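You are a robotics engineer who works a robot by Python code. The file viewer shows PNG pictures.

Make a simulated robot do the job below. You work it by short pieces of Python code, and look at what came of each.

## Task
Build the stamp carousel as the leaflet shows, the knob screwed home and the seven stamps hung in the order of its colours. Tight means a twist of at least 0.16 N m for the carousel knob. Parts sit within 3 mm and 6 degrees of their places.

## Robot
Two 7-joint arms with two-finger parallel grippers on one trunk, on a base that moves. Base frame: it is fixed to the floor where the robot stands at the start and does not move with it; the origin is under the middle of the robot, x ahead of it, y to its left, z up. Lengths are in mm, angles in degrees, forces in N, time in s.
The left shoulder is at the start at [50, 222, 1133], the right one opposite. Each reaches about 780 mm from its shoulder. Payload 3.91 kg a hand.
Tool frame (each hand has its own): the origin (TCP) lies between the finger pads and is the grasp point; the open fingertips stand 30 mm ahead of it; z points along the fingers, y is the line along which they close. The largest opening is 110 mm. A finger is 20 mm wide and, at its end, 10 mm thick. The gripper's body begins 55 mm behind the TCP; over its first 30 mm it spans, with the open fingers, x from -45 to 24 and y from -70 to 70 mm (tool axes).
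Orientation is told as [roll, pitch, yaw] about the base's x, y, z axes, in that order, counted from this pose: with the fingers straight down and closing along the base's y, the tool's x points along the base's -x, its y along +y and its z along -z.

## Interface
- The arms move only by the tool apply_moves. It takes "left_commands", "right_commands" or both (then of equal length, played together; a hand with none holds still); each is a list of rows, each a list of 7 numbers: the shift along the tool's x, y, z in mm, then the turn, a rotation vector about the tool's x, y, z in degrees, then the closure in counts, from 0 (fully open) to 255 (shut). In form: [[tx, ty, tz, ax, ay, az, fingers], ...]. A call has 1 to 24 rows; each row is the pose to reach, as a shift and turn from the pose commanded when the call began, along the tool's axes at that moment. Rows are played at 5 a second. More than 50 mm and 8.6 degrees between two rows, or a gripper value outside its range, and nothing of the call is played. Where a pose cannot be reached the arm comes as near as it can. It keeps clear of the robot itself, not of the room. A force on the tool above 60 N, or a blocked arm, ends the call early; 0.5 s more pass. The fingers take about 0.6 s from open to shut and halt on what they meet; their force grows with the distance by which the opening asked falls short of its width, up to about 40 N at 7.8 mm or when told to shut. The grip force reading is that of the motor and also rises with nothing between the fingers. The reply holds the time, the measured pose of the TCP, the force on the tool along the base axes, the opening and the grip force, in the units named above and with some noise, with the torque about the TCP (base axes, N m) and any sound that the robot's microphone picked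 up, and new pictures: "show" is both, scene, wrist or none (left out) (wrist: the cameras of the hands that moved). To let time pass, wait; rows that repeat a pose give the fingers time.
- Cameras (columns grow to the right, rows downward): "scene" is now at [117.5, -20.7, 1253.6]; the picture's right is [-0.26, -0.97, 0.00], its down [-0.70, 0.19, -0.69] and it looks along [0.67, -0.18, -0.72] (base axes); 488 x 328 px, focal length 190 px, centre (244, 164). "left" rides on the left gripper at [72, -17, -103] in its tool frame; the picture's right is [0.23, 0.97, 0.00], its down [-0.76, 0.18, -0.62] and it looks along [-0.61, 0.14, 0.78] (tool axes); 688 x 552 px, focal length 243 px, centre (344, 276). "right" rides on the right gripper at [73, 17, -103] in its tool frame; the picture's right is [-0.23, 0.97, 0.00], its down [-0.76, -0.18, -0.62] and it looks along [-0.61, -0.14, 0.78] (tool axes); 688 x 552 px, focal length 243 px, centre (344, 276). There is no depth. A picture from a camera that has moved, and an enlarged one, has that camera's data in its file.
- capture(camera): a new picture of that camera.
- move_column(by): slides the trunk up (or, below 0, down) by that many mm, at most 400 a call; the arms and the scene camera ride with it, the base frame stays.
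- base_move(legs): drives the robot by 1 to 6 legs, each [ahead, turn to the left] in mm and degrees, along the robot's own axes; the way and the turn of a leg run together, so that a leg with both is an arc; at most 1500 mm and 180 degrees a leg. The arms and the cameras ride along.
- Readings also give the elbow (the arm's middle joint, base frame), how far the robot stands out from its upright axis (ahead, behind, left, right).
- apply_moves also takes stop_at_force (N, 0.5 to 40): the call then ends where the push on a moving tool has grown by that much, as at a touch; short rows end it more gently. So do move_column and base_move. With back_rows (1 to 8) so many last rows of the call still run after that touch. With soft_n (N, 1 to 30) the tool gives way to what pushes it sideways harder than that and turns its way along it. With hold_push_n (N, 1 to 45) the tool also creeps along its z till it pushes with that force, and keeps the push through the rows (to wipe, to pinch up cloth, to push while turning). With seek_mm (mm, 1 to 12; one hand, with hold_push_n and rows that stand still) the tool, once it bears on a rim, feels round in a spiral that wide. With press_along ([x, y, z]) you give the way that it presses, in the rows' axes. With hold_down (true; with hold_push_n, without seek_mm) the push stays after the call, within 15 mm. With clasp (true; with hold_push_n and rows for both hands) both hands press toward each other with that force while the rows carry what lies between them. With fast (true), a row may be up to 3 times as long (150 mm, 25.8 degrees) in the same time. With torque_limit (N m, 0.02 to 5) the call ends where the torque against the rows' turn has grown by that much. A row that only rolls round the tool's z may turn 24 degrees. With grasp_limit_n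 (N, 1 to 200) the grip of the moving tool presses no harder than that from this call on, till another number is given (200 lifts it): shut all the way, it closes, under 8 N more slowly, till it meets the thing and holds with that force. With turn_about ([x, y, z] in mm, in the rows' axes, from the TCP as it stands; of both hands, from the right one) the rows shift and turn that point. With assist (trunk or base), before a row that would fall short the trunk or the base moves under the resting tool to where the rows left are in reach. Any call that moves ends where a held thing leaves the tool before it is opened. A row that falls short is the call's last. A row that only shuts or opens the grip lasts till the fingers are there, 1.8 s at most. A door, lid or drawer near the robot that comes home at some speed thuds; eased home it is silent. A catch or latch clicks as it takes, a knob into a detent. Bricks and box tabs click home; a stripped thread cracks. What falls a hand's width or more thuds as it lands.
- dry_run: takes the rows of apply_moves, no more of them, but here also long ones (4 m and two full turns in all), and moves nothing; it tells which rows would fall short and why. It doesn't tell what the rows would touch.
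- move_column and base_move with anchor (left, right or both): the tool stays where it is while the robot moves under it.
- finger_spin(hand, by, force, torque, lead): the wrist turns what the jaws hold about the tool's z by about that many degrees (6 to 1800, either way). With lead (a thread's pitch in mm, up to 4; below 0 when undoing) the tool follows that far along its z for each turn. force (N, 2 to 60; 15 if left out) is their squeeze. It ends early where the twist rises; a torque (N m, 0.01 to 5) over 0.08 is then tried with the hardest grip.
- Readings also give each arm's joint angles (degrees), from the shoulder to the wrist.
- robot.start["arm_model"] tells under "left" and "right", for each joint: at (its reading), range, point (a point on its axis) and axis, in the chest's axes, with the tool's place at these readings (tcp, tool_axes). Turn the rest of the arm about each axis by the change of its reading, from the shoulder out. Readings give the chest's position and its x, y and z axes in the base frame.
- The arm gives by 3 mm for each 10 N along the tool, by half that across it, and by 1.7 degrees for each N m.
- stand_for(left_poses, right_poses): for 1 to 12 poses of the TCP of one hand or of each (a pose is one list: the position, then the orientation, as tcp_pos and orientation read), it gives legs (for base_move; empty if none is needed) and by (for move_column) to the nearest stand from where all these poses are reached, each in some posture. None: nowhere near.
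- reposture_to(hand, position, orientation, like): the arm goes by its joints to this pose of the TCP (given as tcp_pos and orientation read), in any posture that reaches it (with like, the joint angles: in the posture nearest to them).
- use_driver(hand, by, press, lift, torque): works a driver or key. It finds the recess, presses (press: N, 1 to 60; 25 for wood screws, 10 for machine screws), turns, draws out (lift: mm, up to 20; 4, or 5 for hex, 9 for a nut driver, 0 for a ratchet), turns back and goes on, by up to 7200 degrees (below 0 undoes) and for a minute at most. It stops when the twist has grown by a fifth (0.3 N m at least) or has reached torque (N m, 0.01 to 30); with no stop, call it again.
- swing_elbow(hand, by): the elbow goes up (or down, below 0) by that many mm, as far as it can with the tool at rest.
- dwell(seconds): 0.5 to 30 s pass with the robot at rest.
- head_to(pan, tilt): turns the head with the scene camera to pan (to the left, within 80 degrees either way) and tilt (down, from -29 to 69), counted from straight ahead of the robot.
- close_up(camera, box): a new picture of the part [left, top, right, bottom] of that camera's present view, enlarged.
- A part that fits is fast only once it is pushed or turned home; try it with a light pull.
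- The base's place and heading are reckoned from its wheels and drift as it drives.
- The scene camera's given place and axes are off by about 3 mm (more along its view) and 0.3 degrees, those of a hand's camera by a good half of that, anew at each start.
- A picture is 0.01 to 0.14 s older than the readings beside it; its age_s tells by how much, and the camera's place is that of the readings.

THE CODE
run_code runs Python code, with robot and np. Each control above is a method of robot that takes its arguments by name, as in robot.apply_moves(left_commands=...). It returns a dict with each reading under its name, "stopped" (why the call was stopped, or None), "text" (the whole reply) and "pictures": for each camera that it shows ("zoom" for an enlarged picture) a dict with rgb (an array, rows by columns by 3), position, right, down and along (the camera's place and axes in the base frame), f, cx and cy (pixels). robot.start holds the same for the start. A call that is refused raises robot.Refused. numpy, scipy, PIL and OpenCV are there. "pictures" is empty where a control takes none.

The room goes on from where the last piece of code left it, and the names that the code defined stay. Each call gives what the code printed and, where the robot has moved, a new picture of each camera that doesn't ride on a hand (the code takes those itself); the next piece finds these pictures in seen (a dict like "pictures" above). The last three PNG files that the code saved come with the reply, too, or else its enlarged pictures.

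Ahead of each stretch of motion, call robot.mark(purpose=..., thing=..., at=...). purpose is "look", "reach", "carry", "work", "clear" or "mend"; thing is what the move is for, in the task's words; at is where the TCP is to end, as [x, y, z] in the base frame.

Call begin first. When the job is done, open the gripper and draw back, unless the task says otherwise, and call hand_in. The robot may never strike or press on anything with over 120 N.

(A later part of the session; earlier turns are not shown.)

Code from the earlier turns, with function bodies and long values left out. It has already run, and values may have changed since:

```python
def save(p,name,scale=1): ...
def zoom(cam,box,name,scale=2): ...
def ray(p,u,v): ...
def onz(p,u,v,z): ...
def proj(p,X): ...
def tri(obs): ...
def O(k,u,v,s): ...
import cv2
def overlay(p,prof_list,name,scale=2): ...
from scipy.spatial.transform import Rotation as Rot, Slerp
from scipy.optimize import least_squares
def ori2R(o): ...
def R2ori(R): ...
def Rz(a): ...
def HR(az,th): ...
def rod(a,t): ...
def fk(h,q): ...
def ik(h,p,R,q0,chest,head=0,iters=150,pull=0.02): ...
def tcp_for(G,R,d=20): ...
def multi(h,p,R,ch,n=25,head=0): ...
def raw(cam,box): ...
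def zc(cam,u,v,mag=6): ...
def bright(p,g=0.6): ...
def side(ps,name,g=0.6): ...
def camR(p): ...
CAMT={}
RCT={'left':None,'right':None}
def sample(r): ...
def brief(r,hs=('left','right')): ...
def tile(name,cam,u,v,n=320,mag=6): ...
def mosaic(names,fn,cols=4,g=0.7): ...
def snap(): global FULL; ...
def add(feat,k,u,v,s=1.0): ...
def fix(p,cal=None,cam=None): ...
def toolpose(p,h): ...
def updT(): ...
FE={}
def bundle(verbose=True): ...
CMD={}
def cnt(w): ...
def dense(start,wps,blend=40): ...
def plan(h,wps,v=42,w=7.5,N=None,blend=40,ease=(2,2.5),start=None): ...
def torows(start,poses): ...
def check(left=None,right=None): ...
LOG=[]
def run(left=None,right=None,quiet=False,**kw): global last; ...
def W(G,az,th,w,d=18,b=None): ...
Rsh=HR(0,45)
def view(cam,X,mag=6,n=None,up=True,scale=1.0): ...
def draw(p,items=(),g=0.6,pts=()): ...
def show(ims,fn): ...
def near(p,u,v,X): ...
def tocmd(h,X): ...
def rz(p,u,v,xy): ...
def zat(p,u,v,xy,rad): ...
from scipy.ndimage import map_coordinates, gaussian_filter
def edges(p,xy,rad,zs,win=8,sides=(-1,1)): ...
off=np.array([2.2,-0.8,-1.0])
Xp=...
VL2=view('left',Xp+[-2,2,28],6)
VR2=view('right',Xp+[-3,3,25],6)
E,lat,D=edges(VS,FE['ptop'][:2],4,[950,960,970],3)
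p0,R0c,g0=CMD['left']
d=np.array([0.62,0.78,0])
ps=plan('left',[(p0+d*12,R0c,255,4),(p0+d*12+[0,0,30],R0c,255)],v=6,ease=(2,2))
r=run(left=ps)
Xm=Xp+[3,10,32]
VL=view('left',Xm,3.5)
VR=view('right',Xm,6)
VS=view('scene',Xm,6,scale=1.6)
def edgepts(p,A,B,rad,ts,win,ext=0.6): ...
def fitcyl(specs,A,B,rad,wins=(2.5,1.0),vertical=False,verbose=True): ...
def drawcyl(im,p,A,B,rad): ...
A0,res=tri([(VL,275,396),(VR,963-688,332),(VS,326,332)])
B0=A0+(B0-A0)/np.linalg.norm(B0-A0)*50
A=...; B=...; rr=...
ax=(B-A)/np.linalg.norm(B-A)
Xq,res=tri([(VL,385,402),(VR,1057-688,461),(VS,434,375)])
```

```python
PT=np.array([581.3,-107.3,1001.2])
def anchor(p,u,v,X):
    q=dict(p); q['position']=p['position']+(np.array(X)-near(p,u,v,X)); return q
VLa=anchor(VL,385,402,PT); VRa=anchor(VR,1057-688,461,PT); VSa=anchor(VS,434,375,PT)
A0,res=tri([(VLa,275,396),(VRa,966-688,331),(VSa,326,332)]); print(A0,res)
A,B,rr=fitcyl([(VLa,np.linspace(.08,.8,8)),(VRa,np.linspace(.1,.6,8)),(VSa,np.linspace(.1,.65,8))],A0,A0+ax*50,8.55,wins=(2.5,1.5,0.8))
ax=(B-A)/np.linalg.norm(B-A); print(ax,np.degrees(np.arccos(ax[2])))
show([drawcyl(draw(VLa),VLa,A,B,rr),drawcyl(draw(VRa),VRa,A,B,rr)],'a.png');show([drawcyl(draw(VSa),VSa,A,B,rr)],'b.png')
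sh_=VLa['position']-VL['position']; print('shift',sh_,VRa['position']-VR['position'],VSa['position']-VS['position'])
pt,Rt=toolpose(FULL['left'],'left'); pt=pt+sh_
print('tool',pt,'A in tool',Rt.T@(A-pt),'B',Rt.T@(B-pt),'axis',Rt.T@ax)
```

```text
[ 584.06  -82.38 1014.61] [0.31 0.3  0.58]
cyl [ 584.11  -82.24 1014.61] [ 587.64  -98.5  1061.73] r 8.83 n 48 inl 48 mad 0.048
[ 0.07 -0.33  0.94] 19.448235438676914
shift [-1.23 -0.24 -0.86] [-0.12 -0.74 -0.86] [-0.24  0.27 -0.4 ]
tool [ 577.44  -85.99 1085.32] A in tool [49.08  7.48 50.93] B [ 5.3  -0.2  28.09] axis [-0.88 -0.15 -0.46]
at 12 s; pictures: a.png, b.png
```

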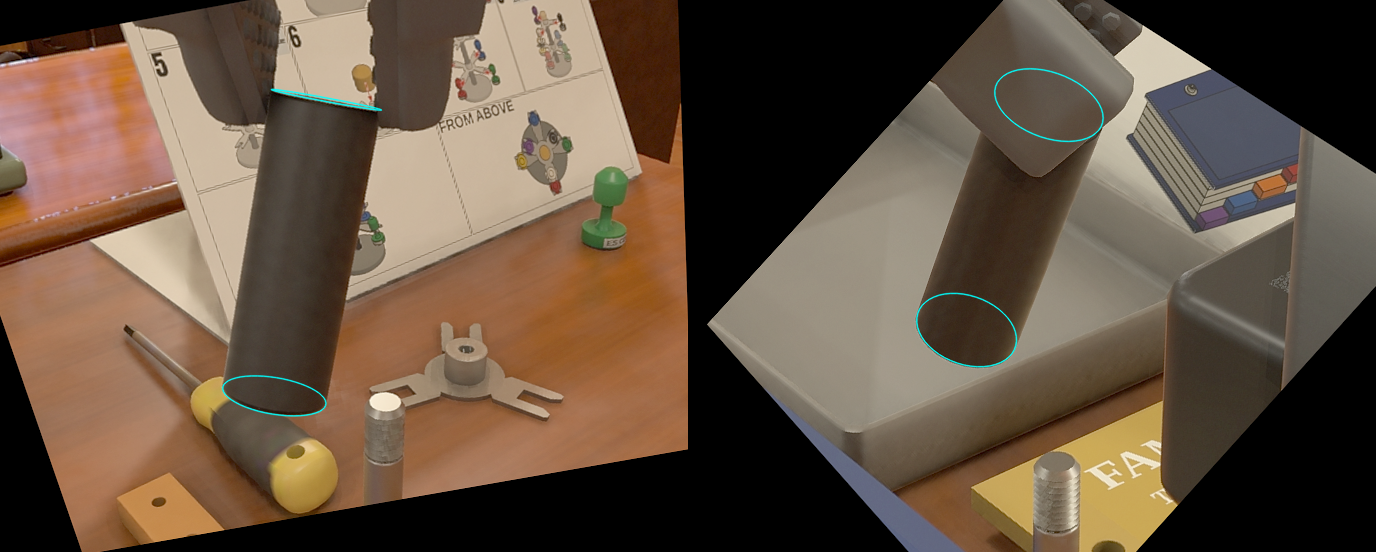

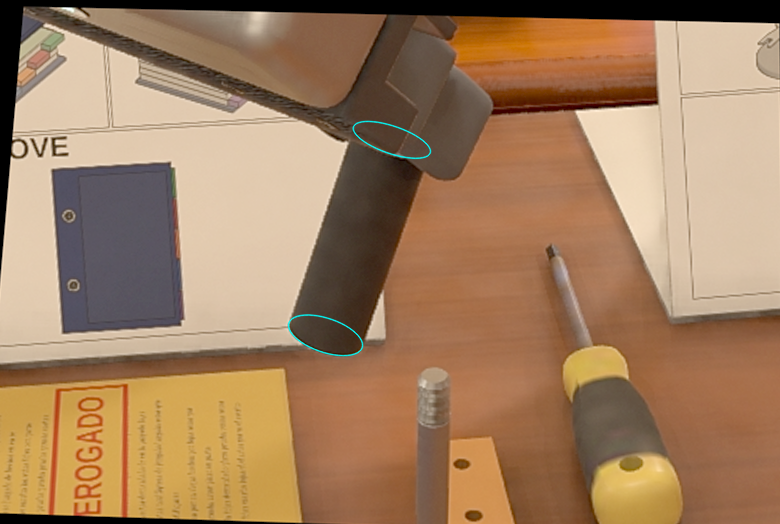

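```python
Sf=fix(FULL['scene'])
print('book corners',[onz(Sf,u,v,851).round(0) for u,v in ((200,209),(142,217),(201,157))])
def alignR(a,b):
    a=a/np.linalg.norm(a); b=np.array(b,float); c=np.cross(a,b); s=np.linalg.norm(c)
    return np.eye(3) if s<1e-9 else Rot.from_rotvec(c/s*np.arctan2(s,a@b)).as_matrix()
At=Rt.T@(A-pt); axt=Rt.T@ax
Q=Rz(6)@alignR(ax,[0,0,1])
pc,Rc,_=CMD['left']
Ac=pc+Rc@At                # mouth in commanded coordinates
target=Ac+(PT+[0,0,6]-A)
Rn=Q@Rc; pn=target-Rn@At
print(pn,R2ori(Rn))
camcube=np.array([CAMT['left']+RCT['left']@np.array([a,b,c]) for a in (-19,19) for b in (-19,19) for c in (2,-36)])
print('camera cube at bottom',(pn-[0,0,182]+camcube@Rn.T).round(0))
ps=plan('left',[(pn+[0,0,5],Rn,255,4),(pn,Rn,255)],v=8,w=4,ease=(2,2))
print(len(ps),[np.round((p+R@At)-target,1).tolist() for p,R,g in ps])
if check(left=ps+[[pn-[0,0,182],Rn,255]]):
    robot.mark(purpose='mend',thing='short sleeve',at=(pn+off).tolist())
    r=run(left=ps)
    Xm=PT+[0,0,18]
    VL=view('left',Xm,3.5); VR=view('right',Xm,6); VS=view('scene',Xm,6,scale=1.6)
    show([draw(VL),draw(VR)],'a.png'); show([draw(VS)],'b.png')
```

```text
book corners [array([498.,  21., 851.]), array([513., 156., 851.]), array([680.,  -1., 851.])]
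[ 568.47  -90.83 1076.06] [-18.69 -61.06 -28.88]
camera cube at bottom [[457. -37. 870.]
 [426. -15. 865.]
 [460. -23. 906.]
 [430.  -1. 900.]
 [479.  -9. 857.]
 [449.  13. 851.]
 [483.   5. 892.]
 [452.  27. 887.]]
8 [[2.6, 23.9, 7.1], [2.1, 20.2, 6.4], [1.5, 15.4, 5.6], [1.0, 10.7, 5.1], [0.6, 6.0, 4.9], [0.8, 1.6, 5.0], [0.0, 0.0, 1.9], [0.0, 0.0, 0.0]]
dry: every row is in reach
  err left [ 1.13  1.33 -0.16] [ 0.15 -0.02 -0.17]
t 14.1 stopped None chest [118.4, 0.4, 1137.2]
  left [569.6, -89.5, 1075.9] [-18.4, -61.0, -29.3] F [-0.2, 0.8, -0.3] M [0.02, 0.01, 0.01] w 16.0 g 20.2 q [87.4, 24.0, -82.3, 115.6, 43.1, -52.9, 65.6]
  | left joints allow a turn about the tool's z of: [360.0, -170.0]
at 14 s; pictures: scene, a.png, b.png
```

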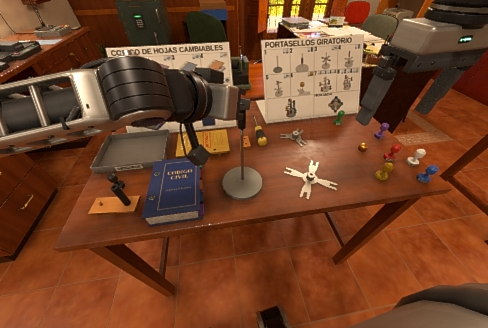

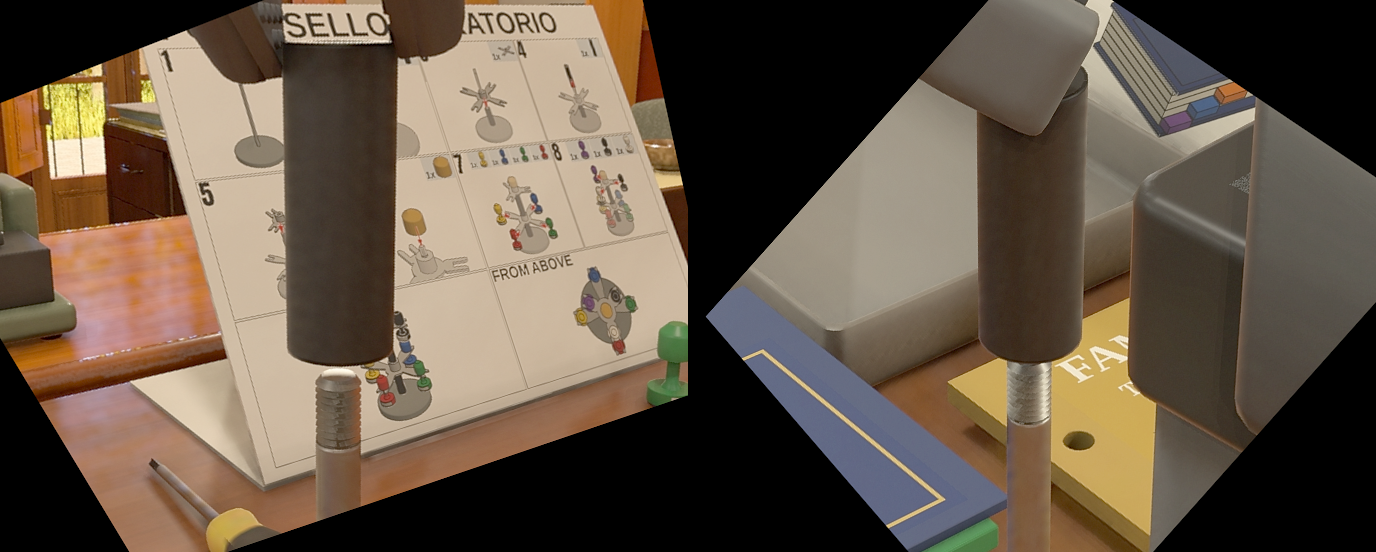

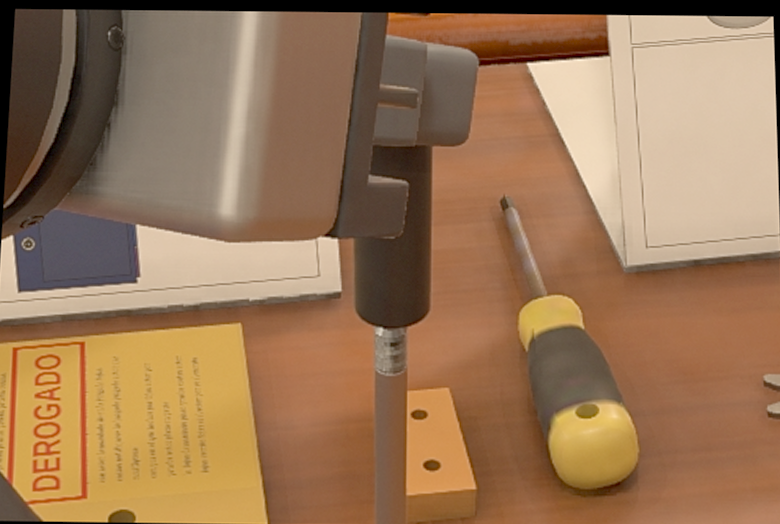

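```python
def centre(p,xy,rad,zs,win=2.0):
    E,lat,D=edges(p,xy,rad,zs,win); c=(E[:,1]+E[:,2])/2; w=(E[:,2]-E[:,1])/2
    ok=np.abs(w-np.median(w))<0.15
    return E[ok,0],c[ok],np.median(w),lat
def offset(views,rad,zpart,zpole,rp=4,win=2.0):
    M=[];b=[];Mt=[];bt=[]
    for i,p in enumerate(views):
        zp=zpole[i] if isinstance(zpole,list) else zpole; zq=zpart[i] if isinstance(zpart,list) else zpart
        z0,c0,w0,lat=centre(p,PT[:2],rp,zp,win); z1,c1,w1,_=centre(p,PT[:2],rad,zq,win)
        k=np.polyfit(z1-z1.min(),c1,1) if len(z1)>2 else [0,np.median(c1)]
        print(p['cam'],'pole',np.round(np.median(c0),2),round(w0,2),len(z0),'part',np.round(c1,2),round(w1,2),'slope deg',round(np.degrees(k[0]),2),'lat',lat)
        M.append(lat); b.append(k[1]-np.median(c0)); bt.append(k[0])
    d=np.linalg.lstsq(np.array(M),np.array(b),rcond=None)[0]; t=np.linalg.lstsq(np.array(M),np.array(bt),rcond=None)[0]
    print('offset',d,'resid',np.array(M)@d-b,'tilt deg',np.degrees(t)); return d,t
d,t=offset([VL,VR,VS],8.75,[np.arange(1009,1048,4.),np.arange(1009,1045,4.),np.arange(1008,1022,2.)],[np.arange(980,988,1.),np.arange(972,988,2.),np.arange(960,986,3.)])
print('gap',zat(VL,341,365,PT[:2],8.3),zat(VL,338,372,PT[:2],0))
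```

```text
left pole -1.0 3.9 8 part [-0.62 -0.6  -0.6  -0.62 -0.58 -0.6  -0.6  -0.6  -0.6 ] 8.75 slope deg 0.03 lat [-0.64 -0.77]
right pole -0.55 4.0 7 part [-0.35 -0.05 -0.05 -0.15 -0.1  -0.25 -0.15 -0.22 -0.15] 8.85 slope deg -0.01 lat [ 0.71 -0.71]
scene pole 0.22 3.88 9 part [0.6  0.6  0.67 0.6  0.62 0.65 0.62] 8.72 slope deg 0.13 lat [-0.24 -0.97]
offset [ 0.04 -0.47] resid [-0.05 -0.03  0.06] tilt deg [-0.04 -0.07]
gap 1007.0 1002.5
at 14 s; pictures: none, as the robot has not moved
```

```python
pc,Rc,_=CMD['left']; c=np.r_[-d,0]
ps=[[pc+c+[0,0,-z],Rc,255] for z in (1,3,5.5,8,11,15,20,25,30,35)]
robot.mark(purpose='carry',thing='short sleeve',at=(pc+off-[0,0,181]).tolist())
r=run(left=ps,stop_at_force=5)
Xm=PT+[0,0,-5]
VL=view('left',Xm,3.5); VR=view('right',Xm,6)
show([draw(VL),draw(VR)],'a.png')
```

```text
err left [-0.63 -0.04 16.54] [ 0.33  0.11 -0.1 ]
  resync left
t 16.4 stopped stopped in row 9 (left hand): the force on the tool changed by as much as was asked; the commanded pose now lies on the row's line, as far along as the tool got chest [119.3, 0.4, 1143.6]
  left [567.8, -90.4, 1057.6] [-18.2, -60.8, -29.4] F [-0.2, 0.8, 0.5] M [0.02, 0.0, -0.01] w 16.0 g 20.3 q [84.1, 24.2, -83.7, 116.0, 38.7, -52.1, 66.5]
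  | left joints allow a turn about the tool's z of: [360.0, -170.0]
  | stopped in row 9 (left hand): the force on the tool changed by as much as was asked; the commanded pose now lies on the row's line, as far along as the tool got
at 16 s; pictures: scene, a.png
```

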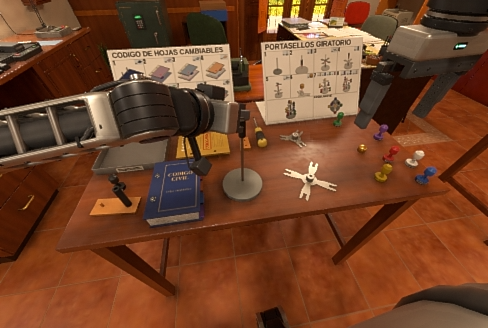

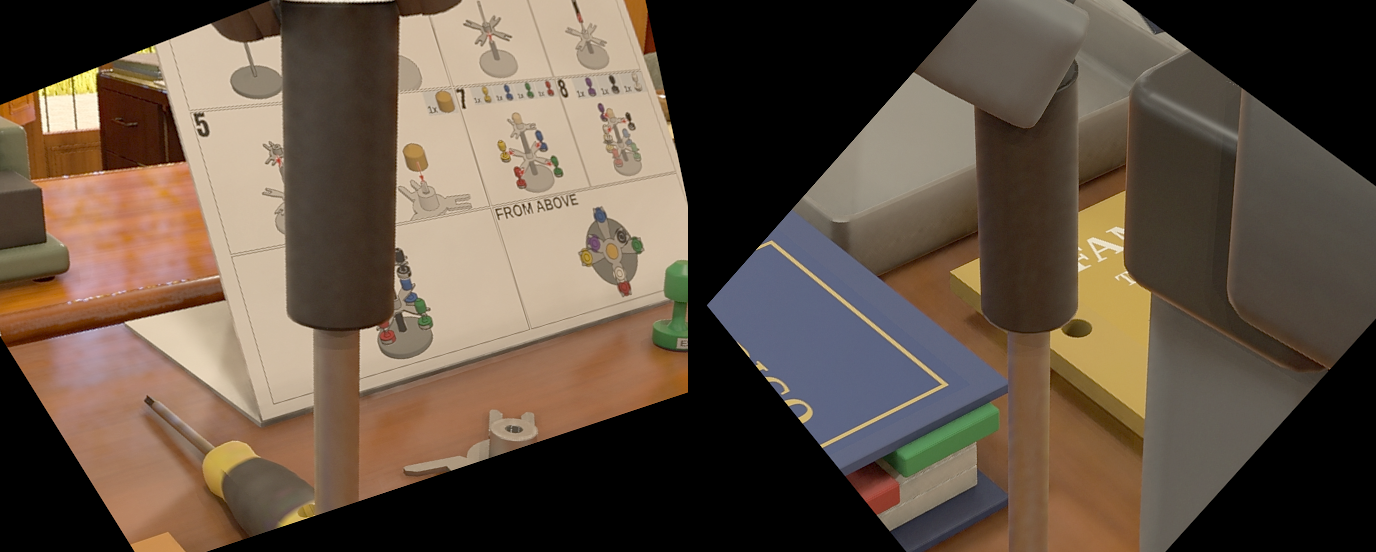

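```python
CMD['left'][0]=np.r_[(pc+c)[:2],1057.8]
d,t=offset([VL,VR],8.75,[np.arange(991,1030,4.),np.arange(991,1025,4.)],[np.arange(964,982,2.),np.arange(955,978,2.)])
print('mouth z',zat(VL,341,331,PT[:2],8.3))
for h,e,ea in LOG: print(h,e,ea)
```

```text
left pole -1.25 3.82 7 part [-0.6  -0.6  -0.58 -0.58 -0.6  -0.55 -0.58 -0.6  -0.53] 8.75 slope deg 0.07 lat [-0.64 -0.77]
right pole -0.59 3.99 12 part [-0.45 -0.5  -0.57 -0.5  -0.73 -0.47 -0.58 -0.75 -0.8 ] 8.9 slope deg -0.51 lat [ 0.71 -0.71]
offset [-0.36 -0.55] resid [0. 0.] tilt deg [-0.44  0.28]
mouth z 989.9
left [ 1.82 -1.9  -2.12] [-0.07  0.   -0.17]
left [ 2.77  0.83 -1.01] [-0.21  0.2  -0.31]
left [1.58 2.85 2.37] [ 0.42 -0.66  0.08]
left [ 2.04  1.19 -0.53] [ 0.12  0.01 -0.13]
left [ 1.13  1.33 -0.16] [ 0.15 -0.02 -0.17]
left [-0.63 -0.04 16.54] [ 0.33  0.11 -0.1 ]
at 16 s; pictures: none, as the robot has not moved
```

```python
pc,Rc,_=CMD['left']; c=np.r_[-d,0]
ps=[[pc+c+[0,0,-z],Rc,255] for z in (0,2,5,9,14)]
r=run(left=ps,stop_at_force=5)
if not r['stopped']:
    ps=[[pc+c+[0,0,-z],Rc,255] for z in np.linspace(14,163,16)[1:]]
    r=run(left=ps,stop_at_force=6,soft_n=2)
zt_=r['left_tcp_pos'][2]-1057.8+990
Xm=np.r_[PT[:2],zt_+15]
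VL=view('left',Xm,3.5); VS=view('scene',Xm,6,scale=1.6)
show([draw(VL),draw(VS)],'a.png')
```

```text
err left [ 0.11 -0.49  0.3 ] [0.24 0.05 0.01]
t 17.7 stopped None chest [119.3, 0.3, 1143.7]
  left [568.9, -90.3, 1044.1] [-18.3, -60.9, -29.2] F [-0.7, 0.0, 0.1] M [0.02, 0.03, 0.01] w 16.0 g 20.3 q [82.1, 24.3, -84.4, 116.0, 36.1, -51.4, 66.8]
  | left joints allow a turn about the tool's z of: [350.0, -170.0]
  err left [0.01 0.21 1.1 ] [0.24 0.05 0.01]
t 24.1 stopped None chest [119.3, 0.3, 1143.7]
  left [568.8, -89.6, 895.9] [-18.3, -60.9, -29.2] F [-0.4, -0.1, 0.2] M [0.02, 0.0, 0.03] w 16.0 g 20.4 q [60.0, 23.6, -88.8, 107.0, 11.7, -40.9, 67.9]
  | left joints allow a turn about the tool's z of: [330.0, -160.0]
at 24 s; pictures: scene, a.png
```

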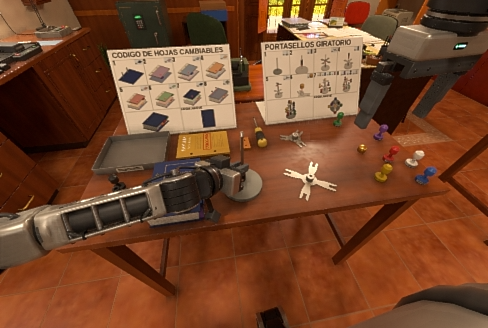

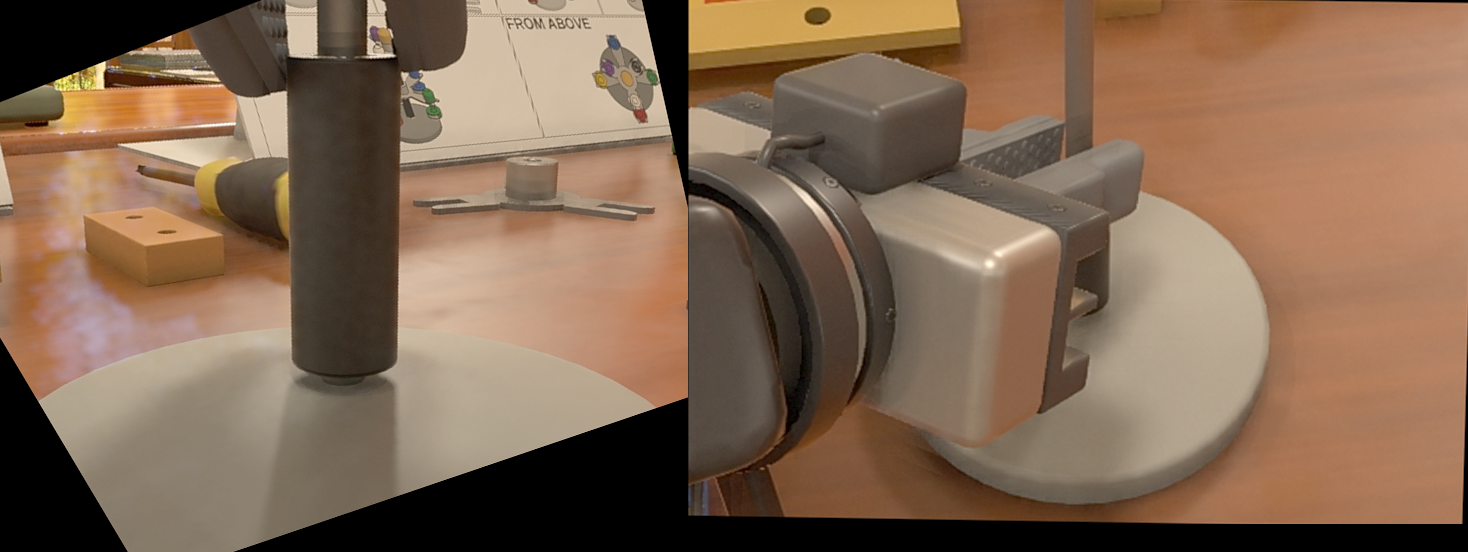

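```python
pc,Rc,_=CMD['left']
POLE_L=(pc+Rc@At)[:2]; print('pole in left command coords',POLE_L)
Glo=np.array([594.3,216,862.])-[1.5,-0.5,-0.7]
prelo=Glo-Rsh[:,2]*55
back=-np.r_[Rc[:2,2],0]; back/=np.linalg.norm(back)
ps=[[pc-[0,0,2],Rc,255],[pc-[0,0,2],Rc,cnt(26)],[pc-[0,0,1.5],Rc,cnt(36)]]
ps+=plan('left',[(pc+back*55+[0,0,70],Rc,cnt(42),40),W(prelo+[-25,-70,75],-5,48,42,b=70),W(prelo,0,45,42)],start=ps[-1],ease=(3,2.5))
print(len(ps))
cc=np.array([(p+camcube@R.T) for p,R,g in ps]); print([ (c_[:,0].max().round(),c_[:,1].max().round(),c_[:,2].min().round()) for c_ in cc])
if check(left=ps):
    robot.mark(purpose='clear',thing='short sleeve',at=ps[-1][0].tolist())
    r=run(left=ps)
ch=np.array(r['chest position']); q0=np.array(r['right_joint angles'])
for tp in ([430,-380,1030],[420,-420,1060],[450,-350,1000]):
  Rr=HR(5,45)
  for q,mg,el in multi('right',tp,Rr,ch,14)[:4]:
    path=[fk('right',q0+(q-q0)*s) for s in np.linspace(0,1,11)]
    P=np.array([a[0]+ch for a in path])
    print(tp,q.round(0),round(mg),'min',P.min(0).round(0),'max',P.max(0).round(0),'len',np.linalg.norm(np.diff(P,axis=0),axis=1).sum().round())
```

```text
pole in left command coords [ 582.34 -107.83]
17
[(np.float64(483.0), np.float64(28.0), np.float64(850.0)), (np.float64(483.0), np.float64(28.0), np.float64(850.0)), (np.float64(483.0), np.float64(28.0), np.float64(851.0)), (np.float64(480.0), np.float64(31.0), np.float64(856.0)), (np.float64(473.0), np.float64(40.0), np.float64(871.0)), (np.float64(460.0), np.float64(56.0), np.float64(897.0)), (np.float64(447.0), np.float64(81.0), np.float64(920.0)), (np.float64(433.0), np.float64(90.0), np.float64(935.0)), (np.float64(422.0), np.float64(107.0), np.float64(946.0)), (np.float64(412.0), np.float64(122.0), np.float64(956.0)), (np.float64(404.0),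 np.float64(137.0), np.float64(966.0)), (np.float64(398.0), np.float64(146.0), np.float64(971.0)), (np.float64(399.0), np.float64(152.0), np.float64(972.0)), (np.float64(405.0), np.float64(184.0), np.float64(958.0)), (np.float64(415.0), np.float64(205.0), np.float64(935.0)), (np.float64(422.0), np.float64(219.0), np.float64(920.0)), (np.float64(424.0), np.float64(223.0), np.float64(915.0))]
dry: every row is in reach
  err left [-0.48  0.   -0.02] [-0.28 -0.2  -0.18]
t 28.2 stopped None chest [118.6, 0.1, 1144.7]
  left [540.7, 216.5, 914.3] [-0.4, -45.2, 0.1] F [-0.8, 0.3, 0.3] M [0.01, 0.0, -0.03] w 42.1 g 0.0 q [61.4, 65.1, -83.0, 136.1, 23.7, -73.1, 79.7]
  | left joints allow a turn about the tool's z of: [280.0, -170.0]
[420, -420, 1060] [ 134.   -6.  102.  138.  -83.  -85. -136.] 6 min [ -56. -577.  995.] max [ 481. -274. 1515.] len 1702.0
[420, -420, 1060] [-32.  50.  71. 138.  81. -90.   7.] 6 min [ 420. -440. 1060.] max [ 535. -183. 1341.] len 791.0
[420, -420, 1060] [137.  -6. 103. 138.  96.  82.  43.] 6 min [  40. -433.  980.] max [ 443. -245. 1301.] len 1122.0
[420, -420, 1060] [ 97. 126. -81. 138.  92. -58.   9.] 6 min [ 420. -455. 1060.] max [ 514. -220. 1286.] len 648.0
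at 28 s; pictures: scene
```

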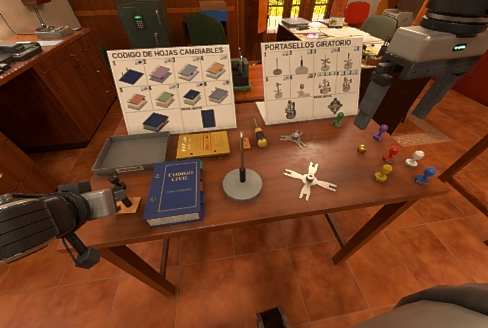

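```python
Gw=np.array([545.6,-313.6,819.6]); Rw=HR(5,45)
body=np.array([[10,66,30],[-10,66,30],[10,-66,30],[-10,-66,30],[24,70,-55],[24,-70,-55],[-45,70,-55],[-45,-70,-55],[100,17,-110]],float)
def jpath(h,q0,q,ch):
    out=[fk(h,q0+(q-q0)*s) for s in np.linspace(0,1,21)]
    P=np.array([a[0]+ch for a in out]); Bd=np.array([a[0]+ch+body@a[1].T for a in out]); return P,Bd,out
for back_,dz,th in ((70,0,45),(90,30,45),(90,70,35),(70,110,30)):
  Rr=HR(5,th); tp=tcp_for(Gw-Rw[:,2]*back_+[0,0,dz],Rr,20)
  for seed in ([40,85,-70,125,25,-30,50],[10,80,-30,125,30,-35,40],[70,90,-95,125,40,-30,50]):
    q,err,mg,el=ik('right',tp,Rr,seed,ch,pull=0.0,iters=40)
    P,Bd,_=jpath('right',q0,q,ch)
    print(tp.round(),th,q.round(0),round(err,1),'el',el.round(),'min',P.min(0).round(0),'max',P.max(0).round(0),'len',np.linalg.norm(np.diff(P,axis=0),axis=1).sum().round(),'body zmin',Bd[...,2].min().round(),'ymax',Bd[...,1].max().round())
```

```text
[ 482. -319.  883.] 45 [ 36.  94. -71. 138.  14. -42.  78.] 0.0 el [ 174. -520. 1148.] min [ 443. -334.  883.] max [ 537. -226. 1110.] len 377.0 body zmin 855.0 ymax -162.0
[ 482. -319.  883.] 45 [ -6.  97. -32. 138.  10. -41.  85.] 0.0 el [ 188. -519. 1166.] min [ 443. -334.  883.] max [ 534. -204. 1110.] len 394.0 body zmin 855.0 ymax -139.0
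[ 482. -319.  883.] 45 [  66.   93. -101.  138.   15.  -43.   75.] 0.0 el [ 169. -520. 1141.] min [ 443. -334.  883.] max [ 537. -241. 1110.] len 364.0 body zmin 855.0 ymax -176.0
[ 468. -320.  927.] 45 [ 40. 102. -68. 144.  24. -42.  74.] 7.0 el [ 148. -517. 1181.] min [ 443. -334.  926.] max [ 526. -214. 1110.] len 377.0 body zmin 898.0 ymax -151.0
[ 468. -320.  927.] 45 [  5. 108. -39. 144.  14. -38.  90.] 7.1 el [ 177. -509. 1227.] min [ 443. -334.  927.] max [ 515. -199. 1110.] len 367.0 body zmin 898.0 ymax -133.0
[ 468. -320.  927.] 45 [ 70. 101. -96. 144.  28. -44.  66.] 6.9 el [ 134. -518. 1155.] min [ 442. -334.  926.] max [ 530. -230. 1110.] len 377.0 body zmin 897.0 ymax -166.0
[ 471. -320.  970.] 35 [ 51. 100. -59. 143.  61. -56.  51.] 0.0 el [ 149. -518. 1174.] min [ 442. -334.  970.] max [ 555. -197. 1173.] len 499.0 body zmin 939.0 ymax -139.0
[ 471. -320.  970.] 35 [ 12. 111. -27. 143.  58. -42.  62.] 0.0 el [ 166. -502. 1247.] min [ 440. -334.  970.] max [ 541. -172. 1138.] len 470.0 body zmin 939.0 ymax -114.0
[ 471. -320.  970.] 35 [ 78.  98. -85. 143.  61. -60.  48.] 0.0 el [ 146. -520. 1151.] min [ 442. -334.  970.] max [ 555. -213. 1184.] len 500.0 body zmin 939.0 ymax -155.0
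[ 486. -319.  996.] 30 [ 57.  93. -54. 138.  73. -69.  45.] 0.0 el [ 177. -520. 1153.] min [ 443. -334.  996.] max [ 580. -200. 1226.] len 570.0 body zmin 965.0 ymax -144.0
[ 486. -319.  996.] 30 [ 20.  97. -19. 138.  74. -64.  46.] 0.0 el [ 176. -518. 1180.] min [ 443. -334.  996.] max [ 580. -179. 1213.] len 573.0 body zmin 965.0 ymax -123.0
[ 486. -319.  996.] 30 [ 83.  92. -79. 138.  73. -70.  44.] 0.0 el [ 178. -520. 1147.] min [ 443. -334.  996.] max [ 578. -214. 1229.] len 560.0 body zmin 965.0 ymax -158.0
at 28 s; pictures: none, as the robot has not moved
```

```python
tp=tcp_for(Gw-Rw[:,2]*62,Rw,20)
q,err,mg,el=ik('right',tp,Rw,[60,92,-92,136,15,-42,75],ch,pull=0.0,iters=40); print(tp,q,err)
robot.mark(purpose='reach',thing='four-arm wheel',at=tcp_for(Gw,Rw,20).tolist())
r=robot.reposture_to(hand='right',position=tp.tolist(),orientation=R2ori(Rw).tolist(),like=q.tolist())
brief(r); sample(r); snap(); last=r
CMD['right']=[tp.copy(),Rw,0.]
save(FULL['right'],'a.png',1.5)
Vw=view('right',[545.6,-313.6,808],2.2,scale=1.5); show([draw(Vw,[((545.6,-313.6),[(12,821.3),(23,803)])])],'b.png')
```

```text
[ 487.84 -318.65  877.58] [ 58.28  91.81 -93.84 136.93  14.22 -42.44  76.34] 3.326603015725193e-13
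t 33.0 stopped None chest [119.5, 0.7, 1139.5]
  left [541.0, 216.6, 914.0] [-0.4, -45.2, 0.1] F [0.4, 0.1, 0.4] M [0.01, 0.0, 0.0] w 42.1 g 0.1 q [64.4, 65.4, -85.0, 136.5, 24.9, -73.2, 80.3]
  right [487.7, -319.9, 877.3] [-0.1, -45.0, 5.2] F [0.1, 0.5, 0.5] M [-0.01, 0.0, 0.02] w 109.9 g 0.0 q [38.3, 92.5, -73.2, 137.5, 15.1, -42.2, 76.4]
at 33 s; pictures: scene, a.png, b.png
```

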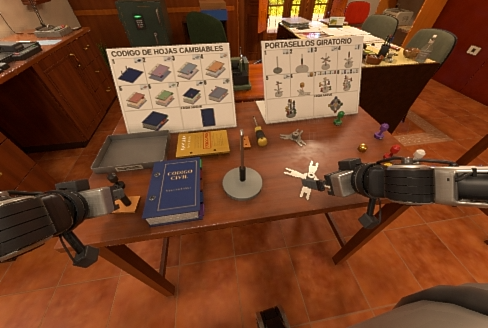

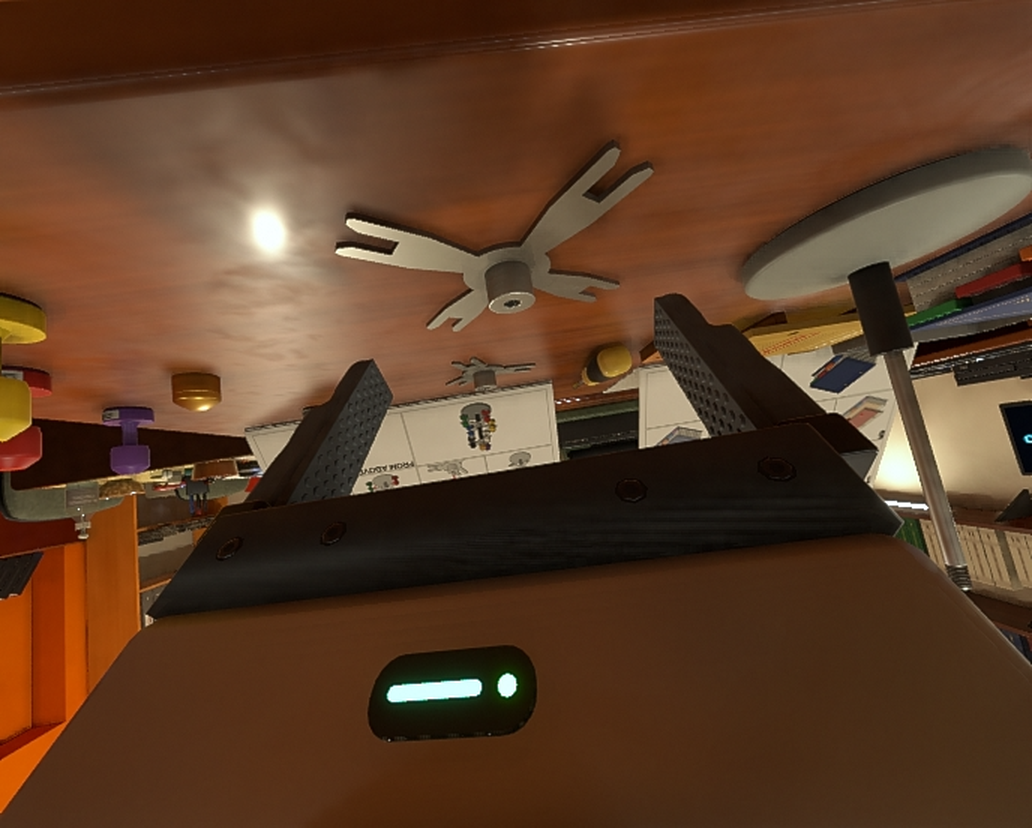

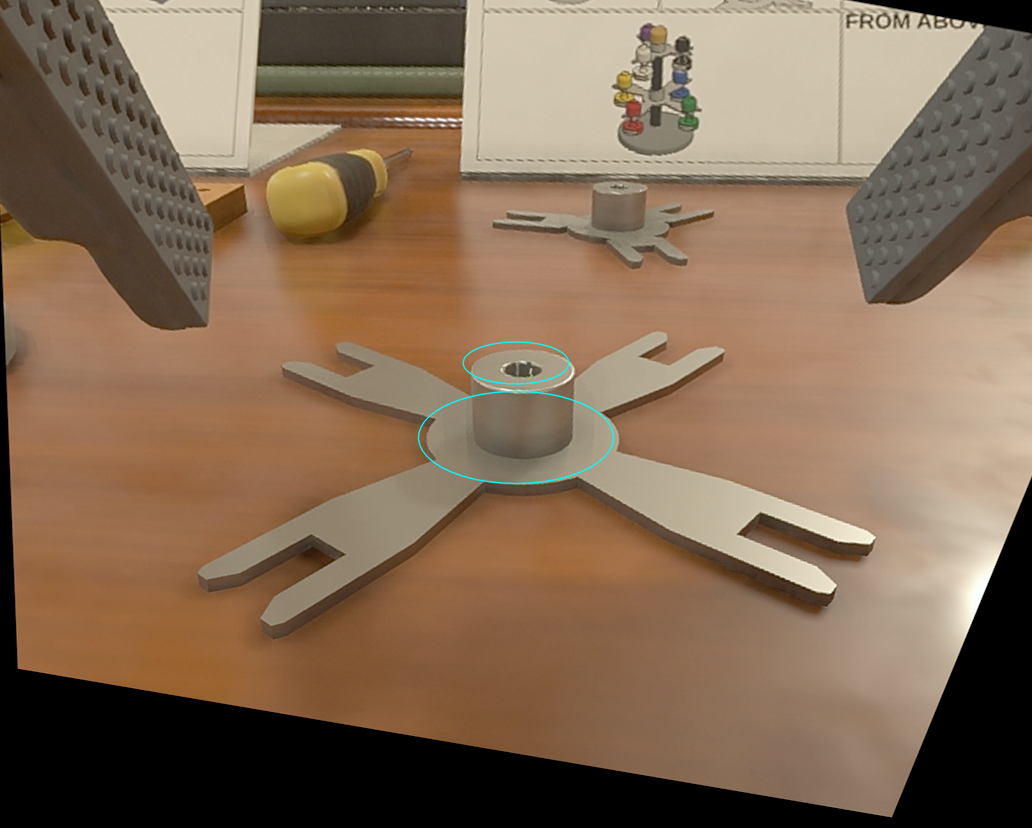

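```python
def wheelpts(n,rs,rt,bt=10.2):
    out=[]
    for k in range(n):
        for a,b in ((rs,5),(rs,-5),(rt,bt),(rt,-bt)): out.append(Rz(360/n*k)@np.array([a,b,0.]))
    return np.array(out)
W4=wheelpts(4,59.0,80.0)
def fitwheel(obs,M,c0,yaw0,hub=None,tilt=False,prior=0.0,verbose=True):
    "obs: (picture, pixel list); returns centre of plate top, yaw, tilt vector"
    def pose(x): return x[:3],Rot.from_rotvec(np.radians([x[4],x[5],0])).as_matrix()@Rz(x[3])
    x=np.r_[c0,yaw0,0,0]
    for it in range(2):
        c,R=pose(x); asso=[(p,np.array(uv,float),M[np.argmin(np.linalg.norm(proj(p,c+M@R.T)-uv,axis=1))]) for p,l in obs for uv in l]
        if hub: asso+=[(p,np.array(uv,float),np.array([0,0,hz])) for p,uv,hz in hub]
        def f(x):
            c,R=pose(x); return np.r_[np.concatenate([proj(p,c+R@m)-uv for p,uv,m in asso]),x[4:6]*(0.3 if tilt else 100),(x[:3]-c0)*prior]
        s=least_squares(f,x,loss='soft_l1'); x=s.x
    if verbose: print('wheel',x,'res',np.round(s.fun[:-5],1))
    return x
pw=[(311,535),(346,555),(202,574),(267,621),(760,513),(737,534),(871,536),(830,587),(373,365),(347,375),(341,345),(286,364),(637,358),(668,366),(663,334),(720,349)]
xw=fitwheel([(Vw,pw)],W4,np.array([545.6,-314.5,803]),50,tilt=True)
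xw=fitwheel([(Vw,pw)],W4,np.array([545.6,-314.5,803]),50)
print('hub top',zat(Vw,522,369,xw[:2],0),rz(Vw,574,369,xw[:2]),rz(Vw,542,369,xw[:2]),'disc',rz(Vw,619,440,xw[:2]),'plate bottom',zat(Vw,522,493,xw[:2],22))
print(toolpose(FULL['right'],'right')[0],CMD['right'][0])
Vk=view('right',[621,-560,812],6); Vpu=view('right',[665,-640,830],6)
Sk=view('scene',[621,-560,812],6); Spu=view('scene',[665,-640,830],6)
show([draw(Vk),draw(Vpu)],'a.png'); show([draw(Sk),draw(Spu)],'b.png')
Vpo=view('right',[581,-107,850],3.5); show([draw(Vpo,[(PT[:2],[(8.75,825),(8.75,875)])])],'c.png')
```

```text
wheel [ 548.39 -315.27  800.83   49.63   -0.16    0.44] res [ 0.7 -0.6 -1.4 -1.4 -0.3  0.1  0.9  0.2 -0.7 -1.1 -0.5 -0.8  0.4  2.4
  0.4  1.8  1.3  1.9 -0.   2.8 -0.  -0.8 -0.8  0.5  1.3 -0.6  0.1 -0.
 -2.1 -0.6 -0.   0.1]
wheel [ 548.52 -315.3   800.88   49.65   -0.      0.  ] res [ 1.1 -0.3 -0.9 -0.8  0.3  0.5  1.7  1.3 -0.9 -0.1 -0.7  0.4 -0.1  4.
 -0.1  3.7  1.3  0.1 -0.   1.1 -0.1 -3.  -0.9 -1.5  1.4 -1.9  0.2 -1.
 -2.  -2.1  0.  -1.1]
hub top 818.1 (11.9, 818.5) (4.5, 818.2) disc (23.1, 801.1) plate bottom 798.1
[ 487.02 -319.49  876.85] [ 487.84 -318.65  877.58]
at 33 s; pictures: a.png, b.png, c.png
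```

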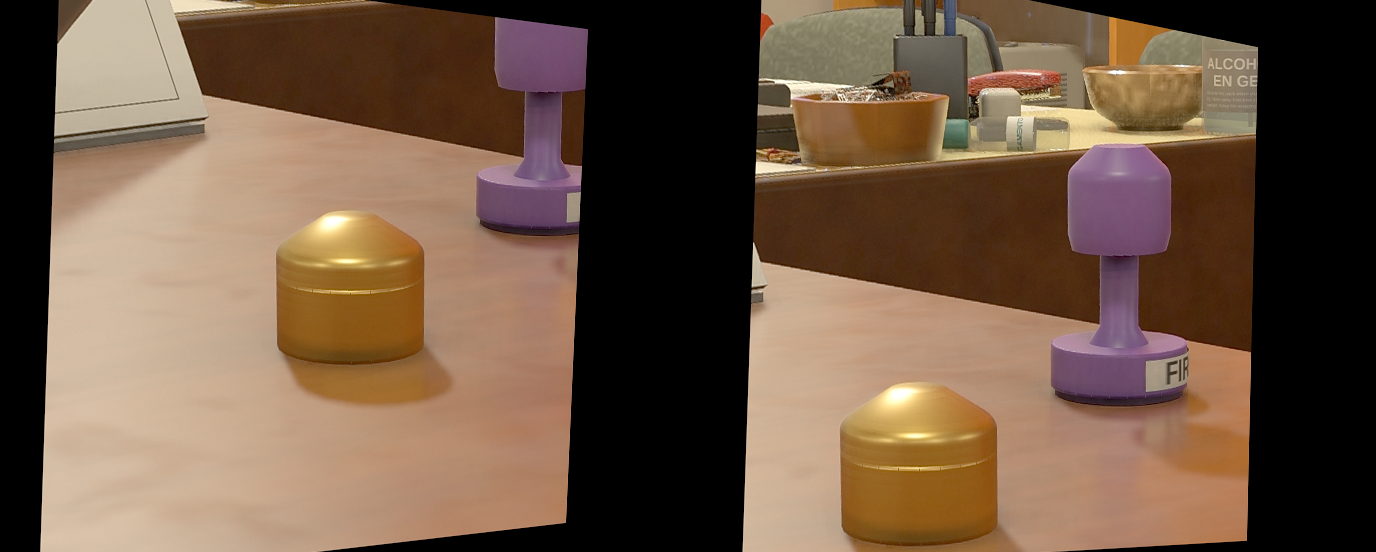

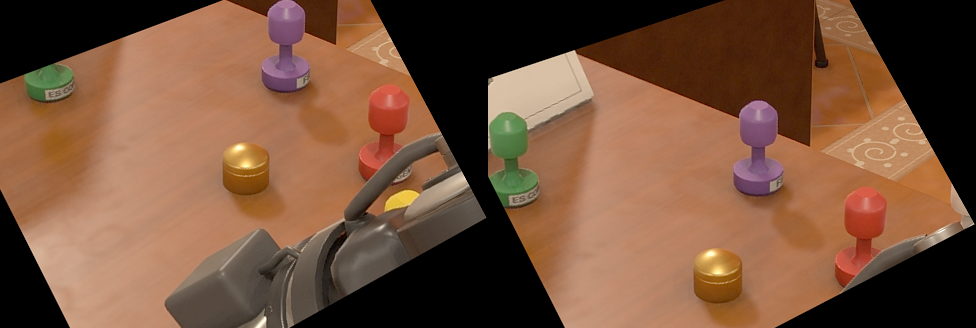

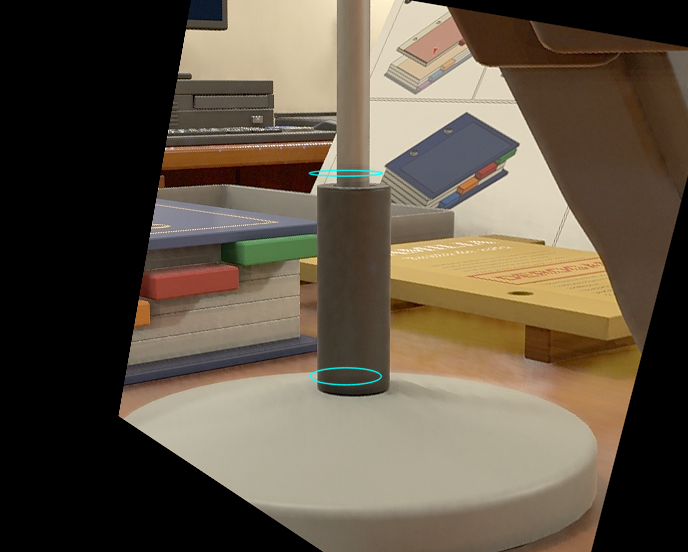

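```python
Xk,res=tri([(Vk,350,213),(Sk,246,148)]); print('knob',Xk,res)
Xpu,res=tri([(Vpu,1119-688,147),(Spu,758-488,105)]); print('purple',Xpu,res)
Gw=tocmd('right',[548.0,-315.2,818.0]); print(Gw)
robot.mark(purpose='reach',thing='four-arm wheel',at=tcp_for(Gw,Rw,20).tolist())
ps=plan('right',[W(Gw-Rw[:,2]*22,5,45,46,20),W(Gw,5,45,38,20)],v=20,blend=15,ease=(2,3))
ps+=[[ps[-1][0],ps[-1][1],255]]
r=run(right=ps,grasp_limit_n=35)
Vw=view('right',[548,-315,808],1.6,scale=1.5); show([draw(Vw)],'a.png')
```

```text
knob [ 618.48 -559.12  824.51] [0.09 0.09]
purple [ 667.51 -672.83  856.  ] [0.08 0.08]
[ 548.96 -314.11  818.9 ]
  err right [-0.17 -1.16  0.36] [-0.02  0.2   0.1 ]
t 35.7 stopped None chest [119.6, 0.7, 1139.5]
  right [534.7, -316.5, 833.4] [0.0, -44.8, 5.1] F [0.5, 0.0, -0.1] M [0.02, -0.02, 0.0] w 23.8 g 31.2 q [37.7, 80.3, -73.0, 124.6, 14.9, -41.6, 72.8]
  | right joints allow a turn about the tool's z of: [100.0, -250.0]
at 36 s; pictures: scene, a.png
```

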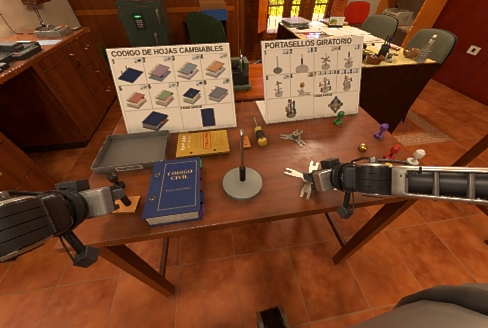

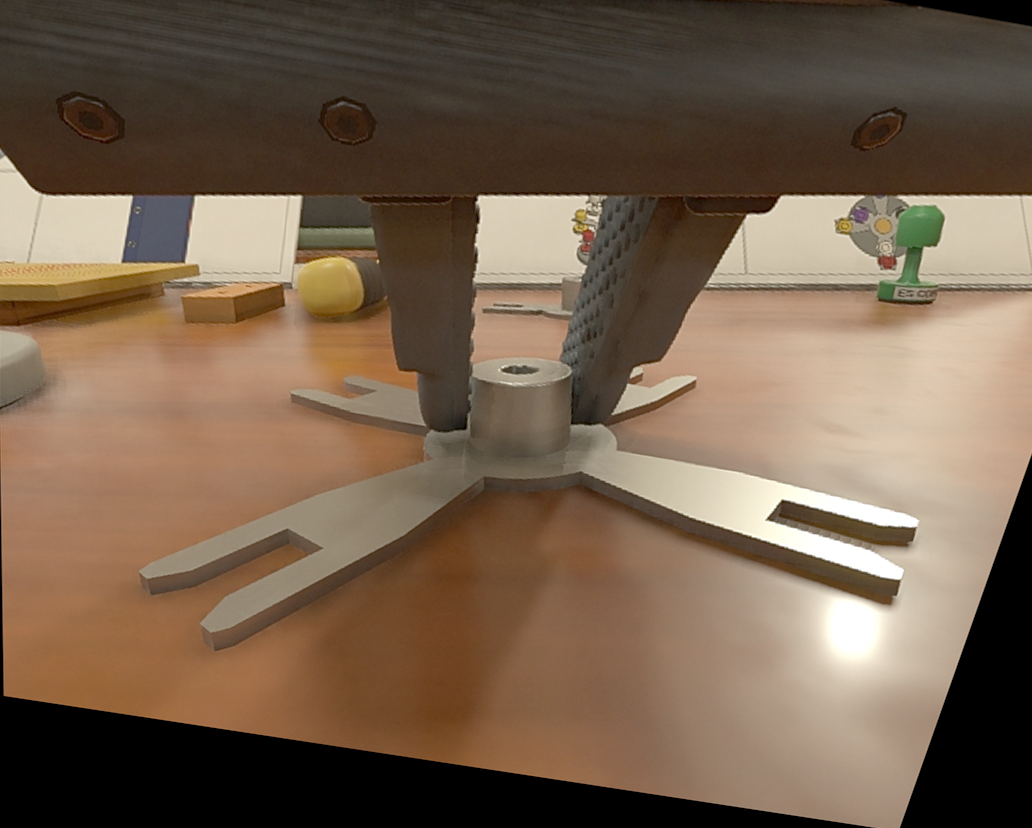

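```python
AZR=45.3
Gh=np.array([582.7,-107.3,1035.])
ps=plan('right',[W(Gw+[0,0,90],8,45,0,20,b=60),W([556,-255,1052],25,45,0,20,b=70),W(Gh+[-4,-25,10],AZR-3,45,0,20,b=20),W(Gh,AZR,45,0,20)],ease=(4,4),v=38)
print(len(ps)); print([(p+R[:,2]*20).round(0).tolist() for p,R,g in ps])
if check(right=ps+[[ps[-1][0]-[0,0,140],ps[-1][1],255]]):
    robot.mark(purpose='carry',thing='four-arm wheel',at=tcp_for([582,-107.5,894],HR(AZR,45),20).tolist())
    r=run(right=ps)
    VR=view('right',PT+[0,0,5],1.6,scale=1.5); VS=view('scene',PT+[0,0,-10],3,scale=2)
    show([draw(VR)],'a.png'); show([draw(VS)],'b.png')
```

```text
14
[[549.0, -314.0, 824.0], [549.0, -314.0, 838.0], [549.0, -314.0, 861.0], [549.0, -312.0, 894.0], [550.0, -303.0, 931.0], [552.0, -290.0, 966.0], [554.0, -275.0, 1001.0], [557.0, -252.0, 1031.0], [563.0, -217.0, 1047.0], [570.0, -180.0, 1048.0], [576.0, -147.0, 1046.0], [580.0, -125.0, 1042.0], [582.0, -112.0, 1037.0], [583.0, -107.0, 1035.0]]
dry: every row is in reach
  err right [-0.35  0.75  0.56] [-0.05 -0.05  0.13]
t 39.0 stopped None chest [119.4, -0.3, 1138.4]
  right [572.4, -116.6, 1049.7] [-0.1, -45.0, 45.5] F [0.3, 0.0, -2.1] M [-0.04, 0.0, 0.0] w 23.8 g 31.6 q [71.1, 53.7, -57.8, 123.3, 73.8, -67.8, 21.2]
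  | right joints allow a turn about the tool's z of: [180.0, -190.0]
at 39 s; pictures: scene, a.png, b.png
```

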